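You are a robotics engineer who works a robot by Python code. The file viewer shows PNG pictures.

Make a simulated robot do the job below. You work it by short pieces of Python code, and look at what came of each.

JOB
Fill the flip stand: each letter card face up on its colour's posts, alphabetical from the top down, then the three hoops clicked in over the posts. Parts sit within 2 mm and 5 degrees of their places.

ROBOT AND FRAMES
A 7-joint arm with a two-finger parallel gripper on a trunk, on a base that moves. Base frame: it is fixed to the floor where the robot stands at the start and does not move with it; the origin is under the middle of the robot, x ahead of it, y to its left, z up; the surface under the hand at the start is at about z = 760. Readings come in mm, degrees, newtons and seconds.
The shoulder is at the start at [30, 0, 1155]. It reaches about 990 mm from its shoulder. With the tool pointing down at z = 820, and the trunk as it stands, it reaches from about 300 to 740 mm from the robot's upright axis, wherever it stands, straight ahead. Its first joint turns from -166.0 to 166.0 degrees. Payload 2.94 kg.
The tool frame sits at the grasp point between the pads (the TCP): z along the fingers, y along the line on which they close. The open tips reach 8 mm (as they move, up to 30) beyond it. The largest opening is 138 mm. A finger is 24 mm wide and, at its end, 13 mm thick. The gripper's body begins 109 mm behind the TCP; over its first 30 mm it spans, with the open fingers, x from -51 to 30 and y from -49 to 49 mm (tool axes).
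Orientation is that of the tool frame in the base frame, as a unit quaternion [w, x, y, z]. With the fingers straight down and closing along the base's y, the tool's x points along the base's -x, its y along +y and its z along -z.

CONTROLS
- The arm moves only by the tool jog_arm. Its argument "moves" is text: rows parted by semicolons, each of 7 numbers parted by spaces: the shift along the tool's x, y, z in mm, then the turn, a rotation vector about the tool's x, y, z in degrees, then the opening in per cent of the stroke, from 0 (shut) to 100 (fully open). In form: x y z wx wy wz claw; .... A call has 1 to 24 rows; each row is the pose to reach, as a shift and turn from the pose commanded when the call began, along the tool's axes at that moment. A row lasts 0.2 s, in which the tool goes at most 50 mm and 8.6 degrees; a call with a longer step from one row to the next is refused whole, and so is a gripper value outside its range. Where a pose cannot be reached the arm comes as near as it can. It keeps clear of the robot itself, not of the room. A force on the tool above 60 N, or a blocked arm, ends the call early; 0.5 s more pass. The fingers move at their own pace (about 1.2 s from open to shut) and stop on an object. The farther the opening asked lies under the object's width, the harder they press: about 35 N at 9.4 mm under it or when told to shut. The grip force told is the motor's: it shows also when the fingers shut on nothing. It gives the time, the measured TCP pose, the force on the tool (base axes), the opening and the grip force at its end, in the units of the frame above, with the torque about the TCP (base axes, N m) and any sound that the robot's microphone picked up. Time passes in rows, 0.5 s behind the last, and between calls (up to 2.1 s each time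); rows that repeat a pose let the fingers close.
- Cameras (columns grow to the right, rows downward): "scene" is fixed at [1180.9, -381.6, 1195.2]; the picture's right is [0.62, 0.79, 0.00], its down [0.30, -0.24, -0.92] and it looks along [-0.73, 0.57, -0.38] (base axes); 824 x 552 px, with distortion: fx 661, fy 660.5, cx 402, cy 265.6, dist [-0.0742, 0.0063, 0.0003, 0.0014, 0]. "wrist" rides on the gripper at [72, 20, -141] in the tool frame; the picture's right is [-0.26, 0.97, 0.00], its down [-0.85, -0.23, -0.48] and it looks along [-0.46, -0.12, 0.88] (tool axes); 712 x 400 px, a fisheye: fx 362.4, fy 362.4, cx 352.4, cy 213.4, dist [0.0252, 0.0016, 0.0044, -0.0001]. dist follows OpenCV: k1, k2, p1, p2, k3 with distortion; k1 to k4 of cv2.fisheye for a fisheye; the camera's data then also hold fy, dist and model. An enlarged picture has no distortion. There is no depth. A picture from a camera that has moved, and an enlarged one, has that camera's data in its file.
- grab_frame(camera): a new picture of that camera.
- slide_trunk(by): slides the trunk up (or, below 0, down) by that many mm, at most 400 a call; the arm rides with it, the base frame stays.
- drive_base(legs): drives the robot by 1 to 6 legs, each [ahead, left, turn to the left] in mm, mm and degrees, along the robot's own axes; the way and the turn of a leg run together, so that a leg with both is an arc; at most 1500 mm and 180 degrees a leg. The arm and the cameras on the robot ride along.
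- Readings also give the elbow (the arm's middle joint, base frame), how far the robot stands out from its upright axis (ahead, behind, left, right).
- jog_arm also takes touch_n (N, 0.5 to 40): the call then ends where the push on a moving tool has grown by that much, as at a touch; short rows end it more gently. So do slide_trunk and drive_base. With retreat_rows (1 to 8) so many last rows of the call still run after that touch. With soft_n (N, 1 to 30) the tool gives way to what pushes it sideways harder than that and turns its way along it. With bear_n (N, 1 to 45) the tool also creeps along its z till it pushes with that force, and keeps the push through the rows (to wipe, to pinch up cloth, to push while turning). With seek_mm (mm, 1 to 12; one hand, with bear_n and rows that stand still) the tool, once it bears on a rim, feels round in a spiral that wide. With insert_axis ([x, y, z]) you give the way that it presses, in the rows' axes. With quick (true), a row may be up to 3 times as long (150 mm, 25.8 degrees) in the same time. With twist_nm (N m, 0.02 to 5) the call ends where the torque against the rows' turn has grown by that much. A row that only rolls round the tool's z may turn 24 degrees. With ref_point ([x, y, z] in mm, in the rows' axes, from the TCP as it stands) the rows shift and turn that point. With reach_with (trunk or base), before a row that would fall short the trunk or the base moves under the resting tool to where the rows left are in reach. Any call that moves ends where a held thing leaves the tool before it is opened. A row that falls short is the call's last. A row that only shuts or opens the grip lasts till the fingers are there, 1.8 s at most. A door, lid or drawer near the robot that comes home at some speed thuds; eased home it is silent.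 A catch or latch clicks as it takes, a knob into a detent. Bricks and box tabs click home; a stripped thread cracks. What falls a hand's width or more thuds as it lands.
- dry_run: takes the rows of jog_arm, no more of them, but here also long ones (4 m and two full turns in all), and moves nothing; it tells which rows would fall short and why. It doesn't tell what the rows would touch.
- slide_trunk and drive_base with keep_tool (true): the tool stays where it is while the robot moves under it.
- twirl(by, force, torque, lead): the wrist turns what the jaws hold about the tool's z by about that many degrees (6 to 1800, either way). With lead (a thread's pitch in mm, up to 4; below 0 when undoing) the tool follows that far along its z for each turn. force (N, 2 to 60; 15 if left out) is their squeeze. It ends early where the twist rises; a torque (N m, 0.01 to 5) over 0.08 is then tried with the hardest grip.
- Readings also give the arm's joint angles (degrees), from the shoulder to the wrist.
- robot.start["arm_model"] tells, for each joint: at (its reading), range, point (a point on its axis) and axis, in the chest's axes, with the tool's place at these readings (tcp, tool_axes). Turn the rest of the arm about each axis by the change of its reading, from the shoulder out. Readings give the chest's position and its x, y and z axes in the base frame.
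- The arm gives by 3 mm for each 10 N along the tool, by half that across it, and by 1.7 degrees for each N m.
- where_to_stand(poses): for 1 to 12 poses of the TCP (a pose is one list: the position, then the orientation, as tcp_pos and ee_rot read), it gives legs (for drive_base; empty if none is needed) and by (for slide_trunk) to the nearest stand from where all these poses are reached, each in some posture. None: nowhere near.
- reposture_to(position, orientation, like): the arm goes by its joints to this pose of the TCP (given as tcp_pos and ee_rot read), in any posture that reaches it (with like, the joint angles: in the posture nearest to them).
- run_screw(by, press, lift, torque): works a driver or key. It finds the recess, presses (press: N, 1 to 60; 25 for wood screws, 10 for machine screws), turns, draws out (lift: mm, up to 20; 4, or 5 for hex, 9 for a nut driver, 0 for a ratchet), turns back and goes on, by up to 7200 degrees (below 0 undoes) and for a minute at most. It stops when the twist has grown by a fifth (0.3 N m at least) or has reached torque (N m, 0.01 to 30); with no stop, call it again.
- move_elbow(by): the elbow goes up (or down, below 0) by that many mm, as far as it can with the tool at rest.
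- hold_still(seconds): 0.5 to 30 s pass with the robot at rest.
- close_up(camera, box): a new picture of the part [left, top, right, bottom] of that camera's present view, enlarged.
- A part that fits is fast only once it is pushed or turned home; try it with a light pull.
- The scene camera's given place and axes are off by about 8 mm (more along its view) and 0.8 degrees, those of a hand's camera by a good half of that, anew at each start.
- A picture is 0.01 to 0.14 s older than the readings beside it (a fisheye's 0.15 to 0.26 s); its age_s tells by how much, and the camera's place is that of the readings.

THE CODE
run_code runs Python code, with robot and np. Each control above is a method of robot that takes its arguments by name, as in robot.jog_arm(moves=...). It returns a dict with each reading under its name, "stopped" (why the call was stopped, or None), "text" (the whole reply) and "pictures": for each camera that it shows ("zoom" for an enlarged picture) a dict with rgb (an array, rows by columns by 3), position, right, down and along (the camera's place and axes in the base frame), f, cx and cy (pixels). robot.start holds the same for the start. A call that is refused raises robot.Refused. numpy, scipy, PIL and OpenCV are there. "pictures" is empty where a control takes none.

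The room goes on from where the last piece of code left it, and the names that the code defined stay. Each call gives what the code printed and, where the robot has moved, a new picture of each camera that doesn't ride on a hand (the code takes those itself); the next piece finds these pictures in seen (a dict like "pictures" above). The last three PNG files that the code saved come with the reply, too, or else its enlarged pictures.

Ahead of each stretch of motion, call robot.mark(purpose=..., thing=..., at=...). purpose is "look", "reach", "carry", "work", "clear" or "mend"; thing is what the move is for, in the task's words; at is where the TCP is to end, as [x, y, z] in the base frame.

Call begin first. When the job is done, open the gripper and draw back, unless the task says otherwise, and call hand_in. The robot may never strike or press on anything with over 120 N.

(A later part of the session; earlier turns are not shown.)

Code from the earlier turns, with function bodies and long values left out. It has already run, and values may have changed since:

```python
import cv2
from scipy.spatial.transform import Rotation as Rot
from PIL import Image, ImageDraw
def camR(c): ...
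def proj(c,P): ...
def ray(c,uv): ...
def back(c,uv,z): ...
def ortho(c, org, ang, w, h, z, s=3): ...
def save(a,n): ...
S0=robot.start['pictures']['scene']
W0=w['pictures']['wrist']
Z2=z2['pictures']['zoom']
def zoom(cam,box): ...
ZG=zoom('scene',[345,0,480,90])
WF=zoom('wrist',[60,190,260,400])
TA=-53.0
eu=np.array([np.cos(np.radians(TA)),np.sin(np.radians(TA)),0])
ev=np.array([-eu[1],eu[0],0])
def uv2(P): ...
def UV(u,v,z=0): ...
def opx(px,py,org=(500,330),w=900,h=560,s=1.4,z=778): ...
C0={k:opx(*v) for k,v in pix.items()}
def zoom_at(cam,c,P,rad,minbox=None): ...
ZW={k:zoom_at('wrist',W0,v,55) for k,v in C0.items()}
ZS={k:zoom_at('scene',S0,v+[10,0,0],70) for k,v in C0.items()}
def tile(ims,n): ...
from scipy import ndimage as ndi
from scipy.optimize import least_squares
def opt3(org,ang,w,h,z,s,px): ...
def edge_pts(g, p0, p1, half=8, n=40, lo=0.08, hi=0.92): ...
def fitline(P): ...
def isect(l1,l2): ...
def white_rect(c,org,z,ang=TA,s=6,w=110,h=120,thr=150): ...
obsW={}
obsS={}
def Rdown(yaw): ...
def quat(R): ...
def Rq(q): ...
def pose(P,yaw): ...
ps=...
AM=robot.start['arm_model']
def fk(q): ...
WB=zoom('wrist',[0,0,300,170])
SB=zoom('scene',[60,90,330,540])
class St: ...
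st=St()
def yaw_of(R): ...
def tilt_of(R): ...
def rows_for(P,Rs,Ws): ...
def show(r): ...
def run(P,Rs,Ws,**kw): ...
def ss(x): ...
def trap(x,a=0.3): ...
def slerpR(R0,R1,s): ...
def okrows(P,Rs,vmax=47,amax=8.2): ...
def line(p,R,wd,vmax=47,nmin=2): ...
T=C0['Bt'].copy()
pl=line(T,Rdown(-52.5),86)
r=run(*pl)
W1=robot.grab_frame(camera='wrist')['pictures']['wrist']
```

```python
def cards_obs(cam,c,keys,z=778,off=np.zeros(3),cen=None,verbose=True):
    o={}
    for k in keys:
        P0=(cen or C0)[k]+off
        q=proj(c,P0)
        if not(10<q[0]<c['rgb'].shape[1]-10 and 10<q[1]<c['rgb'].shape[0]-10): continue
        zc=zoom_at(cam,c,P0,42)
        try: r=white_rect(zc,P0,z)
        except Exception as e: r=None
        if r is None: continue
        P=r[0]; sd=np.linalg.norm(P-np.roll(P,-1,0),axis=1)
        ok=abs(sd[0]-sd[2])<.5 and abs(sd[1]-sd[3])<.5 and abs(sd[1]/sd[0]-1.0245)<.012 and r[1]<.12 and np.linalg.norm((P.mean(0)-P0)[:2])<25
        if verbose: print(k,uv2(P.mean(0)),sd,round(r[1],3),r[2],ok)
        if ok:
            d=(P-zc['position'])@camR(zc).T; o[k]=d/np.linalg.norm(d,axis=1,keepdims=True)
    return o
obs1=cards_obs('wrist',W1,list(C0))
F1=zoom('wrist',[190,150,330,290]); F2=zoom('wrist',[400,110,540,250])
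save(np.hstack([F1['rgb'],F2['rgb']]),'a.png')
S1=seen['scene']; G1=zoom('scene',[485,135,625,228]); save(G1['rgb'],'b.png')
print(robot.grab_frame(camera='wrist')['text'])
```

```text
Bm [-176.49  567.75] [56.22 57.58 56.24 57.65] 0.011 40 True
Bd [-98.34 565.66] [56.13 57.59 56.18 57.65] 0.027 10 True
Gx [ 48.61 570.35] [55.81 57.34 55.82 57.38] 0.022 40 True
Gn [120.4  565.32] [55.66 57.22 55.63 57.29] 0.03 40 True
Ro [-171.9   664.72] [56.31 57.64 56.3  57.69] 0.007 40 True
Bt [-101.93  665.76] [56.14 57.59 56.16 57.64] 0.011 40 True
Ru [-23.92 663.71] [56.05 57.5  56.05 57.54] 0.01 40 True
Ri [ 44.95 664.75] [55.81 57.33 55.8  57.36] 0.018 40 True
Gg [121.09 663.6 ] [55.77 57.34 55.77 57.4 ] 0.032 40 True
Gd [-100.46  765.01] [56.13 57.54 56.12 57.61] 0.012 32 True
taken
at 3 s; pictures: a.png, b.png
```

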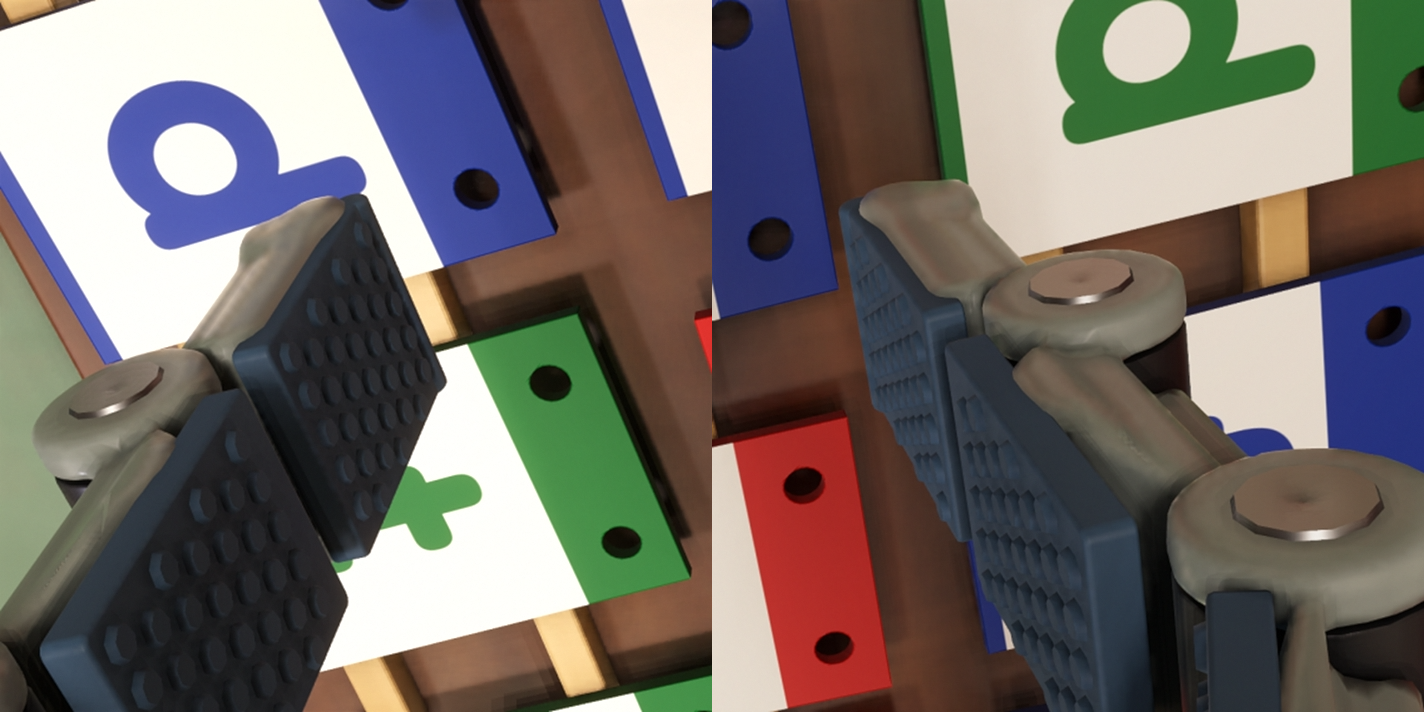

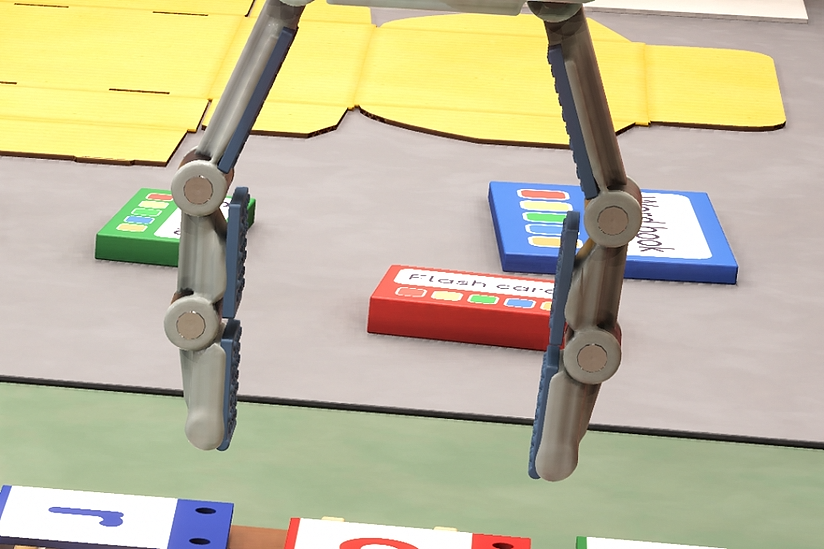

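```python
def cray(c,px):
    d=ray(c,px)@camR(c).T; return d/np.linalg.norm(d,axis=-1,keepdims=True)
def orthoN(M):
    U,_,Vt=np.linalg.svd(M); return U@Vt
# nominal mount
Rtc=np.mean([Rq(r_['ee_rot']).T@camR(c_).T for r_,c_ in ((robot.start,W0),(st.r,W1))],0); print(Rtc.round(4)); Rtc=orthoN(Rtc)
WF2=zoom('wrist',[140,250,220,330])
save(WF2['rgb'],'a.png'); 
def crop(c,px,r=40,s=6):
    im=Image.fromarray(c['rgb']).crop((int(px[0]-r),int(px[1]-r),int(px[0]+r),int(px[1]+r))).resize((2*r*s,2*r*s),Image.BICUBIC)
    d=ImageDraw.Draw(im); x=(px[0]-int(px[0]-r)+.5)*s; y=(px[1]-int(px[1]-r)+.5)*s
    d.line([x-8,y,x+8,y],fill=(255,0,255)); d.line([x,y-8,x,y+8],fill=(255,0,255)); return np.array(im)
L=[(F1,(115,387)),(F2,(368,277)),(F2,(594,498)),(F1,(359,197)),(F1,(446,381)),(F2,(127,207)),(F2,(161,405)),(WF,(404,215)),(WF,(209,417)),(WF,(566,99)),(WF,(616,193)),(G1,(197,188)),(G1,(191,324)),(G1,(612,220)),(G1,(592,357))]
save(tile([crop(c,p,45,3) for c,p in L],5),'b.png')
```

```text
[[-0.26 -0.85 -0.46]
 [ 0.97 -0.23 -0.12]
 [-0.   -0.48  0.88]]
at 3 s; pictures: a.png, b.png
```

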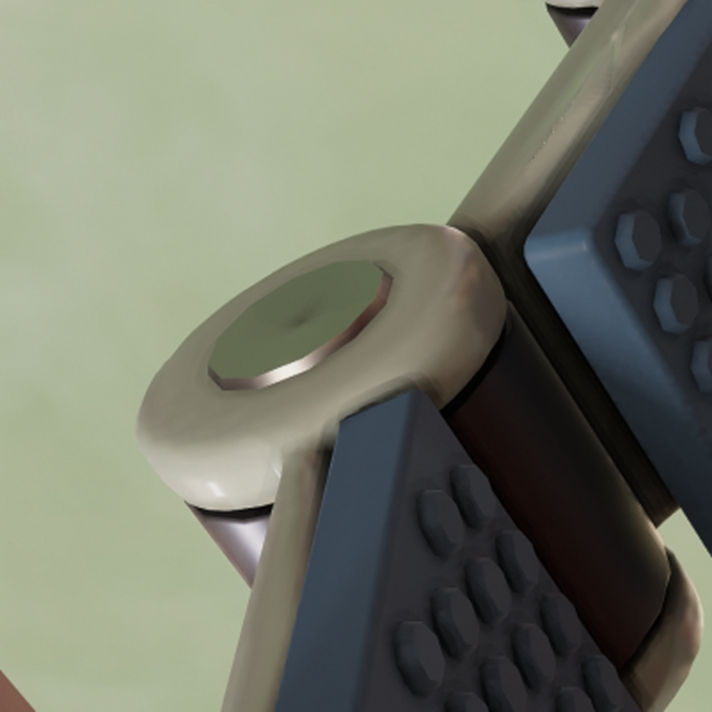

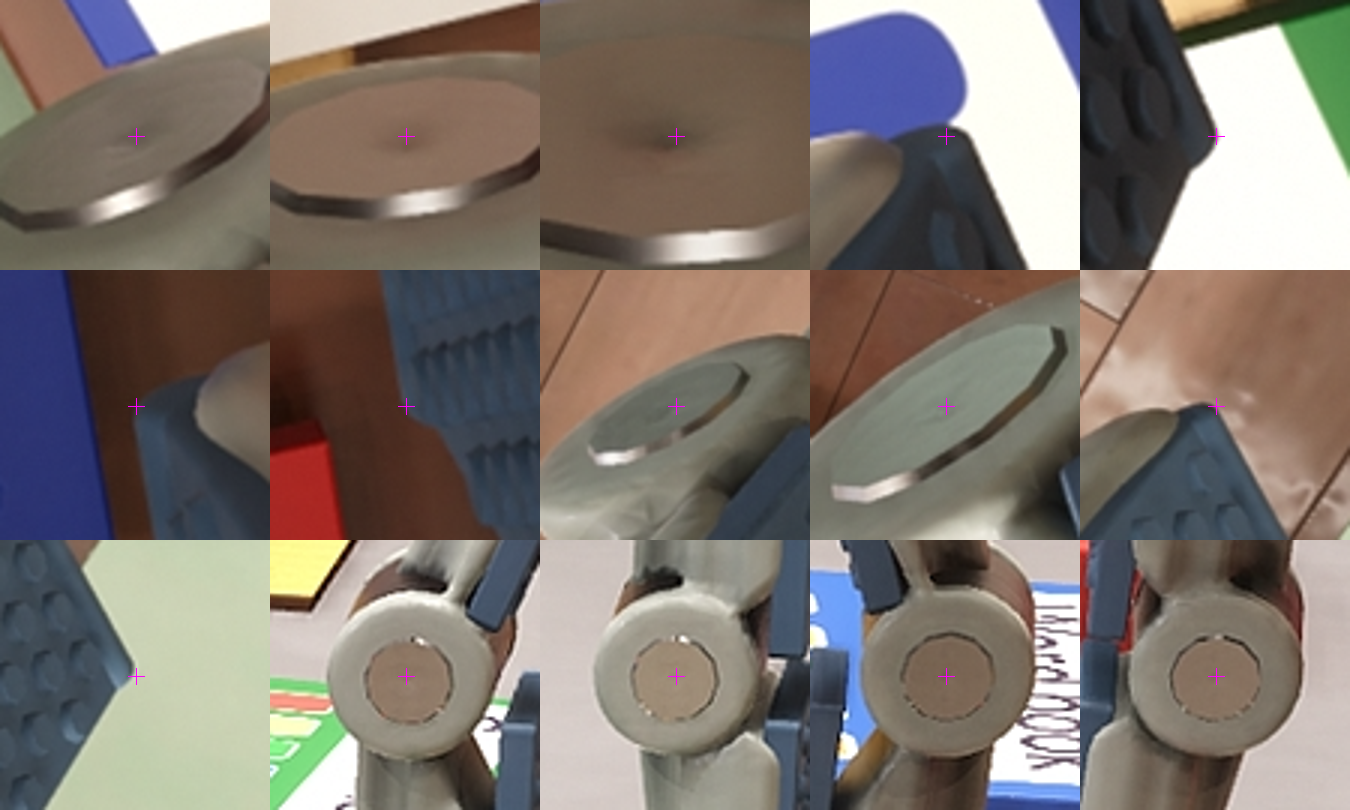

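```python
ttc=np.array([72.4,19.6,-140.5])
def tool_from_cam(c):
    R=orthoN(camR(c)).T@Rtc.T; return c['position']-R@ttc,R
for r_,c_ in ((robot.start,W0),(st.r,W1)):
    p_,R_=tool_from_cam(c_); print(p_,r_['tcp_pos'],yaw_of(R_),tilt_of(R_))
obs0={k:v for k,v in obsW.items()}
obsSc={k:v for k,v in obsS.items() if k!='Bh'}
views=[(W0,obs0),(W1,obs1)]
# finger landmarks: (kind, side(y), xsign, opening index, ray)
FW=[('pd',-1,1,1,cray(F1,(115.5,387.5))),('pd',1,1,1,cray(F2,(368,278))),('pm',1,1,1,cray(F2,(593,498.5))),('pm',-1,1,1,cray(WF2,(298,321))),
    ('tip',-1,1,1,cray(F1,(362,196))),('tip',-1,-1,1,cray(F1,(447,381))),('tip',1,1,1,cray(F2,(126.5,206))),('tip',1,-1,1,cray(F2,(160,405))),
    ('pd',-1,1,0,cray(WF,(400,215.5))),('pm',-1,1,0,cray(WF,(208,417))),('tip',-1,1,0,cray(WF,(566,98))),('tip',-1,-1,0,cray(WF,(616,191)))]
FS=[('pm',-1,-1,1,cray(G1,(198,189.5))),('pd',-1,-1,1,cray(G1,(190.5,325.5))),('pm',1,-1,1,cray(G1,(612.5,220.5))),('pd',1,-1,1,cray(G1,(591.5,358))),
    ('pm',-1,-1,0,cray(ZG,(205,119))),('pd',-1,-1,0,cray(ZG,(208,271))),('pm',1,-1,0,cray(ZG,(657,115))),('pd',1,-1,0,cray(ZG,(650,256)))]
OP=[138.,86.]
keys=list(C0)
def rect(x,y,th,z,a,b):
    c_,s_=np.cos(th),np.sin(th); ex=c_*eu+s_*ev; ey=-s_*eu+c_*ev
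    return UV(x,y,z)+np.array([[-a,b],[a,b],[a,-b],[-a,-b]])/2@np.array([ex,ey])
def rv(x): return Rot.from_rotvec(np.radians(x)).as_matrix()
def angres(d,X): 
    X=X/np.linalg.norm(X,axis=-1,keepdims=True); return (X-d).ravel()
def unpack(x):
    o={}; i=0
    for n,k in (('mt',3),('mr',3),('sp',3),('sr',3),('zab',3),('cards',3*len(keys)),('vn',6*len(views)),('fg',9)):
        o[n]=x[i:i+k]; i+=k
    o['cards']=o['cards'].reshape(-1,3); o['vn']=o['vn'].reshape(-1,6); return o
def fpt(o,kind,sy,sx,oi):
    xp,ypd,ypm,zpd,zpm,xt,yt,dz,zt=o['fg']
    base={'pd':(xp,ypd,zpd),'pm':(xp,ypm,zpm),'tip':(xt,yt,zt)}[kind]
    return np.array([sx*base[0],sy*(OP[oi]/2+base[1]),base[2]+dz*(oi==1)])
def resid(x,sp=0.3,sr=0.04):
    o=unpack(x); res=[o['mt']/3,o['mr']/.3,o['sp']/6,o['sr']/.5]
    Rm=Rtc@rv(o['mr']); tm=ttc+o['mt']; z,a,b=o['zab']
    RC={k:rect(*o['cards'][i,:2],np.radians(o['cards'][i,2]),z,a,b) for i,k in enumerate(keys)}
    TP=[]
    for (c,ob),vn in zip(views,o['vn']):
        p,R=tool_from_cam(c); p=p+vn[:3]; R=rv(vn[3:])@R; TP.append((p,R)); res+= [vn[:3]/sp,vn[3:]/sr]
        for k,d in ob.items(): res.append(angres(d,(RC[k]-(p+R@tm))@(R@Rm))/2.5e-4)
    Rs=orthoN(camR(S0)).T@rv(o['sr']); ps=S0['position']+o['sp']
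    for k,d in obsSc.items(): res.append(angres(d,(RC[k]-ps)@Rs)/3e-4)
    for kind,sy,sx,oi,d in FW: res.append(angres(d,(fpt(o,kind,sy,sx,oi)-tm)@Rm)/(1.5e-3 if kind=='tip' else 1e-3))
    for kind,sy,sx,oi,d in FS:
        p,R=TP[oi]; res.append(angres(d,(p+R@fpt(o,kind,sy,sx,oi)-ps)@Rs)/4e-4)
    res.append([(o['fg'][8]-8)/2.])
    return np.concatenate(res)
def x0():
    return np.r_[np.zeros(12),778,56,57.4,np.array([list(uv2(C0[k])-[0,4])+[0] for k in keys]).ravel(),np.zeros(6*len(views)),12,10,10,-30,-68,11,0,18,8]
sol=least_squares(resid,x0(),loss='soft_l1'); o=unpack(sol.x)
sd=unpack(np.sqrt(np.diag(np.linalg.inv(sol.jac.T@sol.jac))))
print('rms',np.sqrt(np.mean(sol.fun**2)))
for n in ('mt','mr','sp','sr','zab','vn','fg'): print(n,o[n],sd[n])
for k,c_ in zip(keys,o['cards']): print(k,c_)
print(sol.fun[-61:-1].reshape(-1,3))
```

```text
[ 216.75  374.11 1090.57] [217.3, 375.4, 1091.3] -0.06162078800136577 [-0.04  0.01]
[470.78 480.72 879.32] [471.0, 480.2, 879.8] -52.619624682009075 [-0.09 -0.09]
rms 0.7381818010075004
mt [-1.99  2.34  1.89] [0.36 0.18 2.18]
mr [-0.14  0.06 -0.07] [0.06 0.05 0.06]
sp [-0.49 -6.77 -5.15] [1.98 1.89 2.42]
sr [ 0.35 -0.27 -0.86] [0.05 0.09 0.05]
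zab [774.62  56.55  57.94] [2.2  0.09 0.1 ]
vn [[ 0.14  0.18  0.24  0.01  0.03 -0.05]
 [-0.14 -0.17 -0.22 -0.1  -0.    0.37]] [[0.32 0.34 0.36 0.04 0.05 0.07]
 [0.32 0.33 0.35 0.06 0.03 0.07]]
fg [ 13.28  14.33  15.29 -29.42 -69.88  11.94   0.3   18.44   6.64] [0.27 0.26 0.27 2.17 2.17 0.16 0.28 0.29 2.14]
Br [-247.92  566.19    2.75]
Bm [-172.91  568.62    0.62]
Bd [-94.28 566.99   3.16]
Gt [-23.57 568.78   2.94]
Gx [ 54.12 572.68   1.75]
Gn [126.94 568.03  -1.1 ]
Ra [-240.92  666.83    1.27]
Ro [-169.11  666.14    3.06]
Bt [-98.74 667.74   0.95]
Ru [-20.08 666.26   0.07]
Ri [ 49.55 667.87   2.87]
Gg [126.65 667.31   0.71]
Gp [-250.2   762.78    1.57]
Re [-180.22  762.98   -0.88]
Gd [-98.1  767.55   0.69]
Bf [-24.29 764.02   2.19]
Bh [ 49.11 766.27   0.39]
[[-0.61 -1.51 -0.2 ]
 [ 0.27  0.28 -0.06]
 [ 0.19 -0.05 -0.1 ]
 [-0.25 -2.45  0.41]
 [ 1.01 -1.4   0.17]
 [-0.42 -0.59 -0.07]
 [ 0.02 -0.   -0.  ]
 [ 0.25 -0.02 -0.06]
 [ 0.98  0.36  0.58]
 [ 0.59  1.02  0.11]
 [-0.34  0.6  -0.15]
 [ 0.16  0.42  0.01]
 [-5.08 -2.45  0.53]
 [-5.28 -2.74  0.6 ]
 [-4.63 -2.8   0.92]
 [-4.35 -2.54  0.94]
 [-0.11  0.13  0.05]
 [-0.09  0.58  0.19]
 [ 0.81  0.31  0.05]
 [ 0.33  0.26  0.07]]
at 3 s; pictures: none, as the robot has not moved
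```

```python
for sp,sr in ((0.7,0.15),(1.5,0.3)):
    sol=least_squares(resid,x0(),args=(sp,sr)); o=unpack(sol.x)
    Cv=np.linalg.inv(sol.jac.T@sol.jac); sd=unpack(np.sqrt(np.diag(Cv)))
    print('chi2',np.sum(sol.fun**2),len(sol.fun))
    for n in ('mt','mr','sp','sr','zab','vn','fg'): print(n,o[n],sd[n])
    print(sol.fun[-61:-1].reshape(-1,3)[12:].ravel())
    p,R=tool_from_cam(W1); p=p+o['vn'][1,:3]; R=rv(o['vn'][1,3:])@R
    i=keys.index('Bt'); Pc=rect(*o['cards'][i,:2],np.radians(o['cards'][i,2]),*o['zab'])
    print('Bt in tool',((Pc-p)@R).mean(0),'tip z',o['fg'][8]+o['fg'][7], 'card',o['cards'][i],'yaw',yaw_of(R))
```

```text
chi2 161.06379340181746 505
mt [-2.41  2.15  2.17] [0.35 0.24 1.66]
mr [-0.08  0.08 -0.03] [0.09 0.08 0.05]
sp [-5.23 -7.87 -5.06] [2.66 2.51 1.97]
sr [ 0.31 -0.08 -0.84] [0.05 0.1  0.05]
zab [775.05  56.4   57.8 ] [1.81 0.14 0.14]
vn [[ 0.36  0.44  0.19 -0.02  0.03 -0.13]
 [-0.29 -0.33 -0.13 -0.21  0.07  0.27]] [[0.59 0.56 0.56 0.07 0.09 0.09]
 [0.58 0.56 0.56 0.09 0.08 0.09]]
fg [ 12.98  14.3   15.21 -29.04 -69.54  11.88   0.12  18.31   6.49] [0.26 0.21 0.21 1.65 1.65 0.13 0.24 0.19 1.62]
[-3.89 -2.27  0.34 -4.48 -2.37  0.51 -3.46 -1.86  0.72 -3.4  -1.43  0.8   0.39 -0.35 -0.12  0.22  0.37  0.13  1.29  0.17 -0.04  0.75  0.33  0.06]
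Bt in tool [ -1.87   2.95 104.13] tip z 24.796308376378956 card [-98.6  667.35   0.83] yaw -52.353819504157585
chi2 154.41127247589677 505
mt [-2.64  2.02  2.11] [0.43 0.29 1.68]
mr [-0.    0.1  -0.02] [0.13 0.1  0.05]
sp [-5.81 -5.38 -5.04] [3.87 3.69 2.17]
sr [ 0.31 -0.14 -0.86] [0.05 0.15 0.07]
zab [775.74  56.3   57.69] [2.14 0.2  0.2 ]
vn [[ 0.82  0.55  0.16 -0.07 -0.03 -0.07]
 [-0.45 -0.22  0.15 -0.3   0.06  0.33]] [[1.18 1.14 1.11 0.09 0.13 0.16]
 [1.12 1.12 1.12 0.12 0.1  0.16]]
fg [ 12.96  14.21  15.09 -29.11 -69.6   11.86   0.09  18.22   6.51] [0.26 0.26 0.26 1.65 1.65 0.13 0.27 0.22 1.63]
[-3.8  -2.41  0.31 -4.54 -2.38  0.52 -3.46 -1.85  0.72 -3.41 -1.28  0.81  0.41 -0.52 -0.18  0.18  0.32  0.11  1.37  0.24 -0.02  0.89  0.51  0.11]
Bt in tool [ -1.68   3.03 103.72] tip z 24.726342134025387 card [-98.85 667.28   0.89] yaw -52.28979296291589
at 3 s; pictures: none, as the robot has not moved
```

```python
np.set_printoptions(precision=4)
for c in (W0,WF,ZW['Bt'],W1,F1,F2,WF2): print(c['position'],c['right'],c['down'],c['along'],c['f'],c['cx'],c['cy'],c['age_s'])
for c in (S0,ZG,G1,ZS['Bt']): print(c['position'],c['right'],c['down'],c['along'],c['f'],c['cx'],c['cy'],c['age_s'])
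np.set_printoptions(precision=2)
g=robot.grab_frame(camera='wrist'); print({k:v for k,v in g.items() if k!='pictures'})
W1b=g['pictures']['wrist']; print(W1b['position'])
# consistency of zoom with the fisheye picture
A=ortho(W1b,C0['Bt'],TA,200,200,776,3); ZZ=zoom_at('wrist',W1,C0['Bt'],100); B=ortho(ZZ,C0['Bt'],TA,200,200,776,3)
print(cv2.phaseCorrelate(A.min(2).astype(np.float32),B.min(2).astype(np.float32)))
A=ortho(W1,C0['Bt'],TA,200,200,776,3); print(cv2.phaseCorrelate(A.min(2).astype(np.float32),B.min(2).astype(np.float32)))
ob=cards_obs('scene',S0,list(C0),off=UV(20,18))
for k in ob:
    if k in obsSc: print(k,np.abs(ob[k]-obsSc[k]).max()*1e3)
```

```text
[ 144.4  393.7 1231.1] [0.2617 0.9652 0.001 ] [ 0.8489 -0.2307  0.4756] [ 0.4593 -0.1236 -0.8796] 362.4 352.4 213.4 0.203
[ 144.4  393.7 1231.1] [0.2617 0.9652 0.001 ] [ 0.8489 -0.2307  0.4756] [ 0.4593 -0.1236 -0.8796] 812.3 923.5 94.2 0.203
[ 144.4  393.7 1231.1] [0.2617 0.9652 0.001 ] [ 0.8489 -0.2307  0.4756] [ 0.4593 -0.1236 -0.8796] 2400.1 -407.6 175.7 0.203
[ 442.7  550.1 1019.9] [ 0.9254  0.379  -0.0013] [ 0.3341 -0.8141  0.475 ] [ 0.1789 -0.44   -0.88  ] 362.4 352.4 213.4 0.205
[ 442.7  550.1 1019.9] [ 0.9254  0.379  -0.0013] [ 0.3341 -0.8141  0.475 ] [ 0.1789 -0.44   -0.88  ] 1682.8 816.4 322.1 0.205
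[ 442.7  550.1 1019.9] [ 0.9254  0.379  -0.0013] [ 0.3341 -0.8141  0.475 ] [ 0.1789 -0.44   -0.88  ] 1587.3 -210.0 522.5 0.205
[ 442.7  550.1 1019.9] [ 0.9254  0.379  -0.0013] [ 0.3341 -0.8141  0.475 ] [ 0.1789 -0.44   -0.88  ] 2382.2 1622.9 -215.7 0.205
[1180.9 -381.6 1195.2] [0.6164 0.7874 0.    ] [ 0.3004 -0.2352 -0.9244] [-0.7279  0.5698 -0.3815] 661.0 402.0 265.6 0.022
[1180.9 -381.6 1195.2] [0.6164 0.7874 0.    ] [ 0.3004 -0.2352 -0.9244] [-0.7279  0.5698 -0.3815] 3917.0 349.7 1596.1 0.022
[1180.9 -381.6 1195.2] [0.6164 0.7874 0.    ] [ 0.3004 -0.2352 -0.9244] [-0.7279  0.5698 -0.3815] 3832.6 -481.8 767.0 0.024
[1180.9 -381.6 1195.2] [0.6164 0.7874 0.    ] [ 0.3004 -0.2352 -0.9244] [-0.7279  0.5698 -0.3815] 6284.6 -922.2 409.3 0.022
{'stopped': None, 'text': 'taken', 'taken': ''}
[ 442.7  550.1 1019.9]
((1.5339317684071148, -0.48081644816727476), 0.5930729187011718)
((1.5185685228625516, -0.5220708798182727), 0.5924165412055121)
Br [-225.7   581.84] [53.86 56.97 54.09 56.91] 0.078 38 False
Bm [-153.98  583.29] [54.06 57.1  54.1  57.02] 0.09 40 False
Bd [-78.8  580.63] [54.34 57.19 54.4  57.11] 0.067 40 False
Gt [-10.85 581.46] [54.47 57.3  54.56 57.23] 0.058 40 False
Gx [ 81.7  593.58] [89.48 84.   89.73 83.15] 0.199 8 False
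Gn [145.14 588.88] [109.86  79.84 109.85  77.2 ] 0.511 19 False
Ra [-215.25  680.43] [53.8  56.7  53.85 56.66] 0.093 40 False
Ro [-146.98  679.02] [53.96 56.72 54.03 56.69] 0.085 40 False
Bt [-79.65 679.85] [54.05 56.94 54.21 56.87] 0.087 40 False
Ru [ -4.33 677.55] [54.24 57.02 54.34 56.94] 0.082 40 False
Ri [ 62.69 678.46] [54.42 57.11 54.54 57.04] 0.058 40 False
Gg [144.42 687.94] [109.89  81.94 109.85  77.09] 0.243 27 False
Gp [-220.44  774.27] [53.73 56.48 53.69 56.4 ] 0.081 40 False
Re [-153.91  773.87] [53.72 56.6  53.86 56.52] 0.101 40 False
Gd [-75.64 777.7 ] [54.   56.69 54.11 56.62] 0.097 40 False
Bf [ -5.17 773.5 ] [54.29 56.77 54.19 56.71] 0.082 40 False
Bh [ 80.36 786.4 ] [82.75 77.01 84.71 81.91] 0.057 27 False
at 3 s; pictures: 087_zoom.png, 088_zoom.png, 089_zoom.png
```

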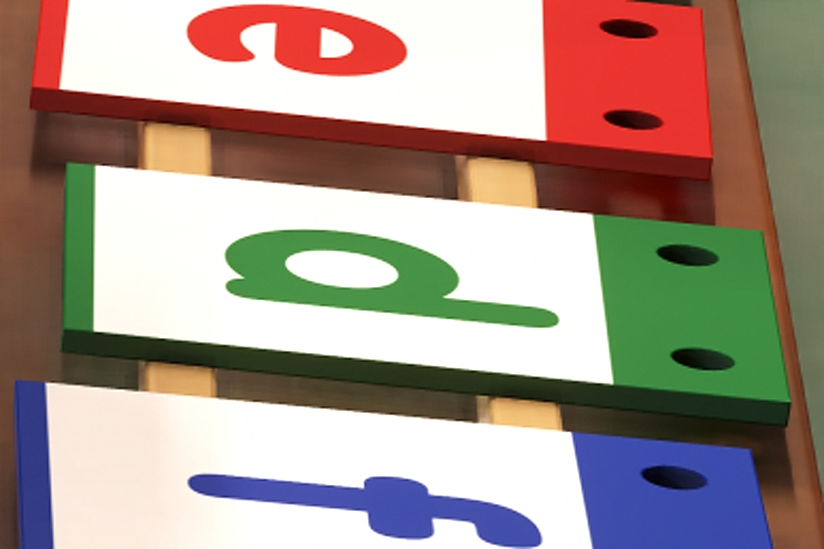

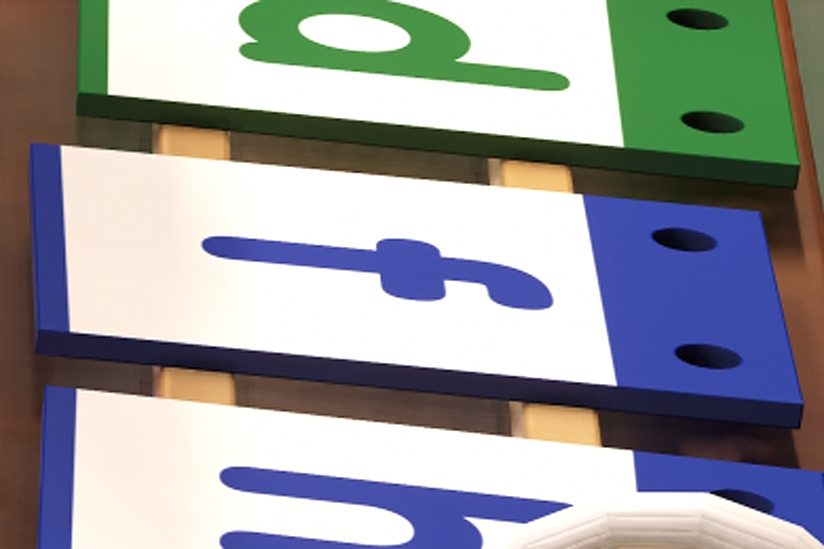

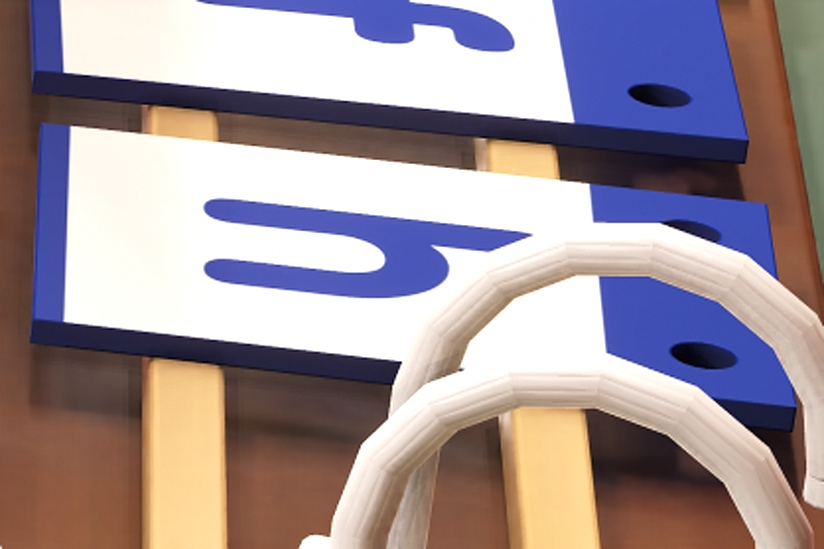

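```python
r=robot.hold_still(seconds=0.5); st.r=r; show(r)
W1n=robot.grab_frame(camera='wrist')['pictures']['wrist']; print(W1n['position'],W1n['right'],W1n['age_s'])
obs1n=cards_obs('wrist',W1n,list(C0))
G1n=zoom('scene',[485,135,625,228])
print(cv2.phaseCorrelate(G1['rgb'][290:360,160:225].min(2).astype(np.float32),G1n['rgb'][290:360,160:225].min(2).astype(np.float32)))
save(G1n['rgb'],'a.png')
```

```text
t 3.1 uv [-100.29  664.83] z 880.2 yaw -52.57 tilt [-0.1  -0.05] | cmd err [-1.22 -2.37  0.2 ] | F [-0.5, 0.6, 0.2] w 85.8 ff 0.1 stop None
[ 441.7  549.5 1021.7] [ 0.93  0.38 -0.  ] 0.216
Bm [-176.7   562.54] [56.81 58.25 56.85 58.26] 0.011 40 True
Bd [-97.81 560.93] [57.05 58.26 56.35 58.27] 0.144 10 False
Gx [ 51.21 566.68] [56.71 58.11 56.67 58.13] 0.013 39 True
Gn [124.27 562.07] [56.65 58.08 56.67 58.11] 0.036 40 True
Ro [-172.89  660.51] [56.84 58.21 56.85 58.22] 0.01 40 True
Bt [-102.22  662.1 ] [56.74 58.19 56.78 58.21] 0.013 40 True
Ru [-23.29 660.63] [56.72 58.09 56.73 58.12] 0.013 39 True
Ri [ 46.74 662.31] [56.74 58.14 56.74 58.15] 0.016 40 True
Gg [123.96 661.68] [56.68 58.11 56.68 58.11] 0.03 40 True
Gd [-101.48  762.42] [56.81 58.19 56.81 58.21] 0.012 31 True
((-1.1146285285647863, -0.7116748735003426), 0.9068243779517986)
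at 3 s; pictures: scene, a.png
```

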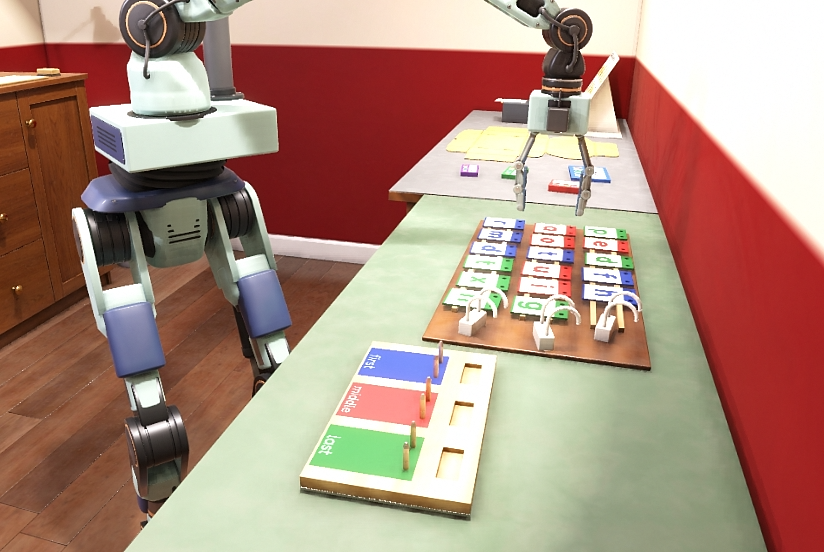

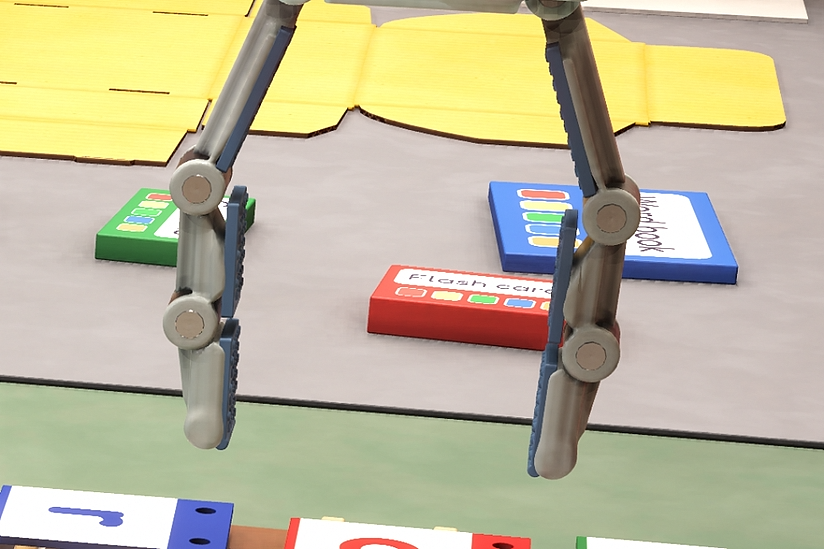

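```python
def reading_pose(r,c):
    p1,R1=tool_from_cam(c); p2=np.array(r['tcp_pos']); R2=Rq(r['ee_rot'])
    R=orthoN(0.6*R1+0.4*R2); return 0.35*p1+0.65*p2,R
# store the averaged reading in the picture dict
def tool_from_cam0(c):
    R=orthoN(camR(c)).T@Rtc.T; return c['position']-R@ttc,R
def tool_from_cam(c): return c['tp'] if 'tp' in c else tool_from_cam0(c)
def tag(c,r):
    c.pop('tp',None); c['tp']=reading_pose(r,c); return c
tag(W0,robot.start); tag(W1n,st.r)
obs1n.pop('Bd',None)
views=[(W0,obs0),(W1n,obs1n)]
sh=np.array([-1.1,-0.8])
FS[:4]=[('pm',-1,-1,1,cray(G1,np.array((198,189.5))+sh)),('pd',-1,-1,1,cray(G1,np.array((190.5,325.5))+sh)),('pm',1,-1,1,cray(G1,np.array((612.5,220.5))+sh*1.5)),('pd',1,-1,1,cray(G1,np.array((591.5,358))+sh*1.5))]
sol=least_squares(resid,x0(),args=(0.5,0.08)); o=unpack(sol.x)
Cv=np.linalg.inv(sol.jac.T@sol.jac); sd=unpack(np.sqrt(np.diag(Cv)))
print('chi2',np.sum(sol.fun**2),len(sol.fun))
for n in ('mt','mr','sp','sr','zab','vn','fg'): print(n,o[n],sd[n])
print(sol.fun[-61:-1].reshape(-1,3)[12:].ravel())
p,R=tool_from_cam(W1n); p=p+o['vn'][1,:3]; R=rv(o['vn'][1,3:])@R
i=keys.index('Bt'); Pc=rect(*o['cards'][i,:2],np.radians(o['cards'][i,2]),*o['zab'])
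print('Bt in tool',((Pc-p)@R).mean(0),'tip z',o['fg'][8]+o['fg'][7], 'card',o['cards'][i],'yaw',yaw_of(R))
def fix(c,p,R):
    d=dict(c); Rm=R@Rtc@rv(o['mr']); d['position']=p+R@(ttc+o['mt']); d['right'],d['down'],d['along']=Rm.T; d['cx']=c['cx']-.5; d['cy']=c['cy']-.5; return d
def fixS(c):
    d=dict(c); Rs=orthoN(camR(S0)).T@rv(o['sr']); d['position']=S0['position']+o['sp']; d['right'],d['down'],d['along']=Rs.T; d['cx']=c['cx']-.5; d['cy']=c['cy']-.5; return d
zc=fix(zoom_at('wrist',W1n,C0['Bt'],50),p,R)
im=ortho(zc,Pc.mean(0),TA+o['cards'][i,2],100,120,o['zab'][0],8); save(im,'a.png')
zs=fixS(zoom_at('scene',S0,C0['Bt']+UV(20,18),50))
im2=ortho(zs,Pc.mean(0),TA+o['cards'][i,2],100,120,o['zab'][0],8); save(np.hstack([im,im2]),'a.png')
```

```text
chi2 31.64483626277208 493
mt [-2.86  2.16  2.4 ] [0.3  0.19 1.65]
mr [-0.06  0.02  0.02] [0.06 0.06 0.05]
sp [-9.85  1.34 -5.23] [2.08 1.95 1.92]
sr [ 0.36 -0.29 -0.79] [0.05 0.08 0.04]
zab [778.62  56.    57.36] [1.74 0.11 0.11]
vn [[-0.17 -0.03  0.1  -0.03 -0.01  0.02]
 [ 0.24  0.02 -0.06 -0.01  0.01 -0.01]] [[0.44 0.41 0.41 0.05 0.06 0.05]
 [0.43 0.41 0.41 0.06 0.05 0.05]]
fg [ 13.34  13.52  14.43 -29.94 -69.96  11.82  -0.09  17.7    6.35] [0.25 0.18 0.19 1.65 1.64 0.13 0.23 0.18 1.62]
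[ 0.04 -0.05 -0.01 -0.04 -0.37 -0.04 -0.2  -0.5  -0.02  0.34 -0.22 -0.12 -0.07  0.07  0.02 -0.03  0.43  0.14  0.56  0.28  0.06  0.22  0.15  0.03]
Bt in tool [ -0.93   0.45 101.81] tip z 24.043602272371928 card [-99.64 665.19   0.92] yaw -52.567272561714724
at 3 s; pictures: a.png
```

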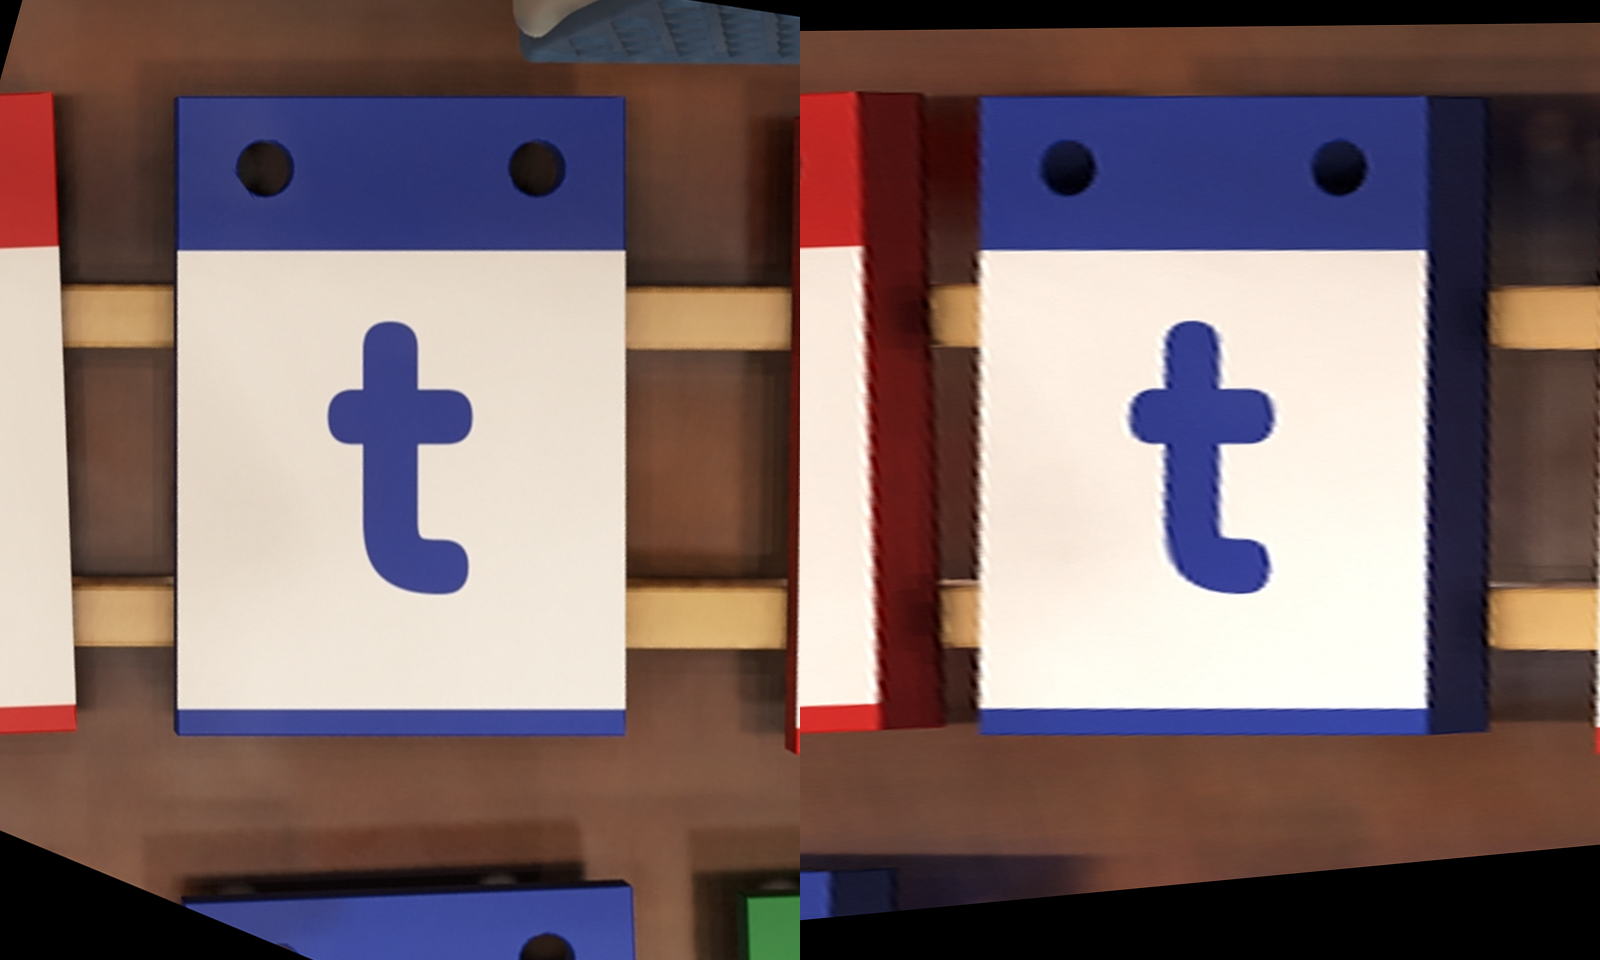

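```python
def tri(obs):
    A=np.zeros((3,3)); b=np.zeros(3)
    for c,px in obs:
        d=ray(c,px); M=np.eye(3)-np.outer(d,d); A+=M; b+=M@c['position']
    P=np.linalg.solve(A,b)
    return P,[np.linalg.norm(np.cross(P-c['position'],ray(c,px))) for c,px in obs]
p0,R0=tool_from_cam(W0); p0=p0+o['vn'][0,:3]; R0=rv(o['vn'][0,3:])@R0
WFf=fix(WF,p0,R0); Z2f=fixS(Z2)
for nm,a,b in (('blue near-left',(338,47),(623,379)),('green near-right',(165,367),(511,533)),('green far-right',(443,410),(622,584)),('red near-left',(286,141),(582,440)),('corner',(140,400),(503,540))):
    P,e=tri([(Z2f,a),(WFf,b)]); print(nm,uv2(P),P[2],e)
SZ={'B':fixS(zoom('scene',[400,325,505,395])),'R':fixS(zoom('scene',[390,368,495,438])),'G':fixS(zoom('scene',[375,412,480,490])),'all':fixS(zoom('scene',[290,330,510,530]))}
save(np.vstack([np.hstack([SZ['B']['rgb'],SZ['R']['rgb']]),np.hstack([SZ['G']['rgb'],SZ['all']['rgb']])]),'a.png')
save(ortho(SZ['all'],UV(420,555),TA,330,220,778,4.5),'b.png')
```

```text
blue near-left [307.67 477.41] 778.817004437497 [np.float64(0.33292043976011954), np.float64(0.33292043976004104)]
green near-right [542.5  489.77] 778.7759711595576 [np.float64(0.046853567265406515), np.float64(0.046853567265462026)]
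green far-right [541.76 595.91] 784.7698290634088 [np.float64(5.376669349183646), np.float64(5.376669349183741)]
red near-left [391.9 482.8] 778.9095581192731 [np.float64(1.136813118350554), np.float64(1.1368131183505688)]
corner [559.22 488.24] 777.374256409244 [np.float64(0.5682707639450135), np.float64(0.5682707639449054)]
at 3 s; pictures: a.png, b.png
```

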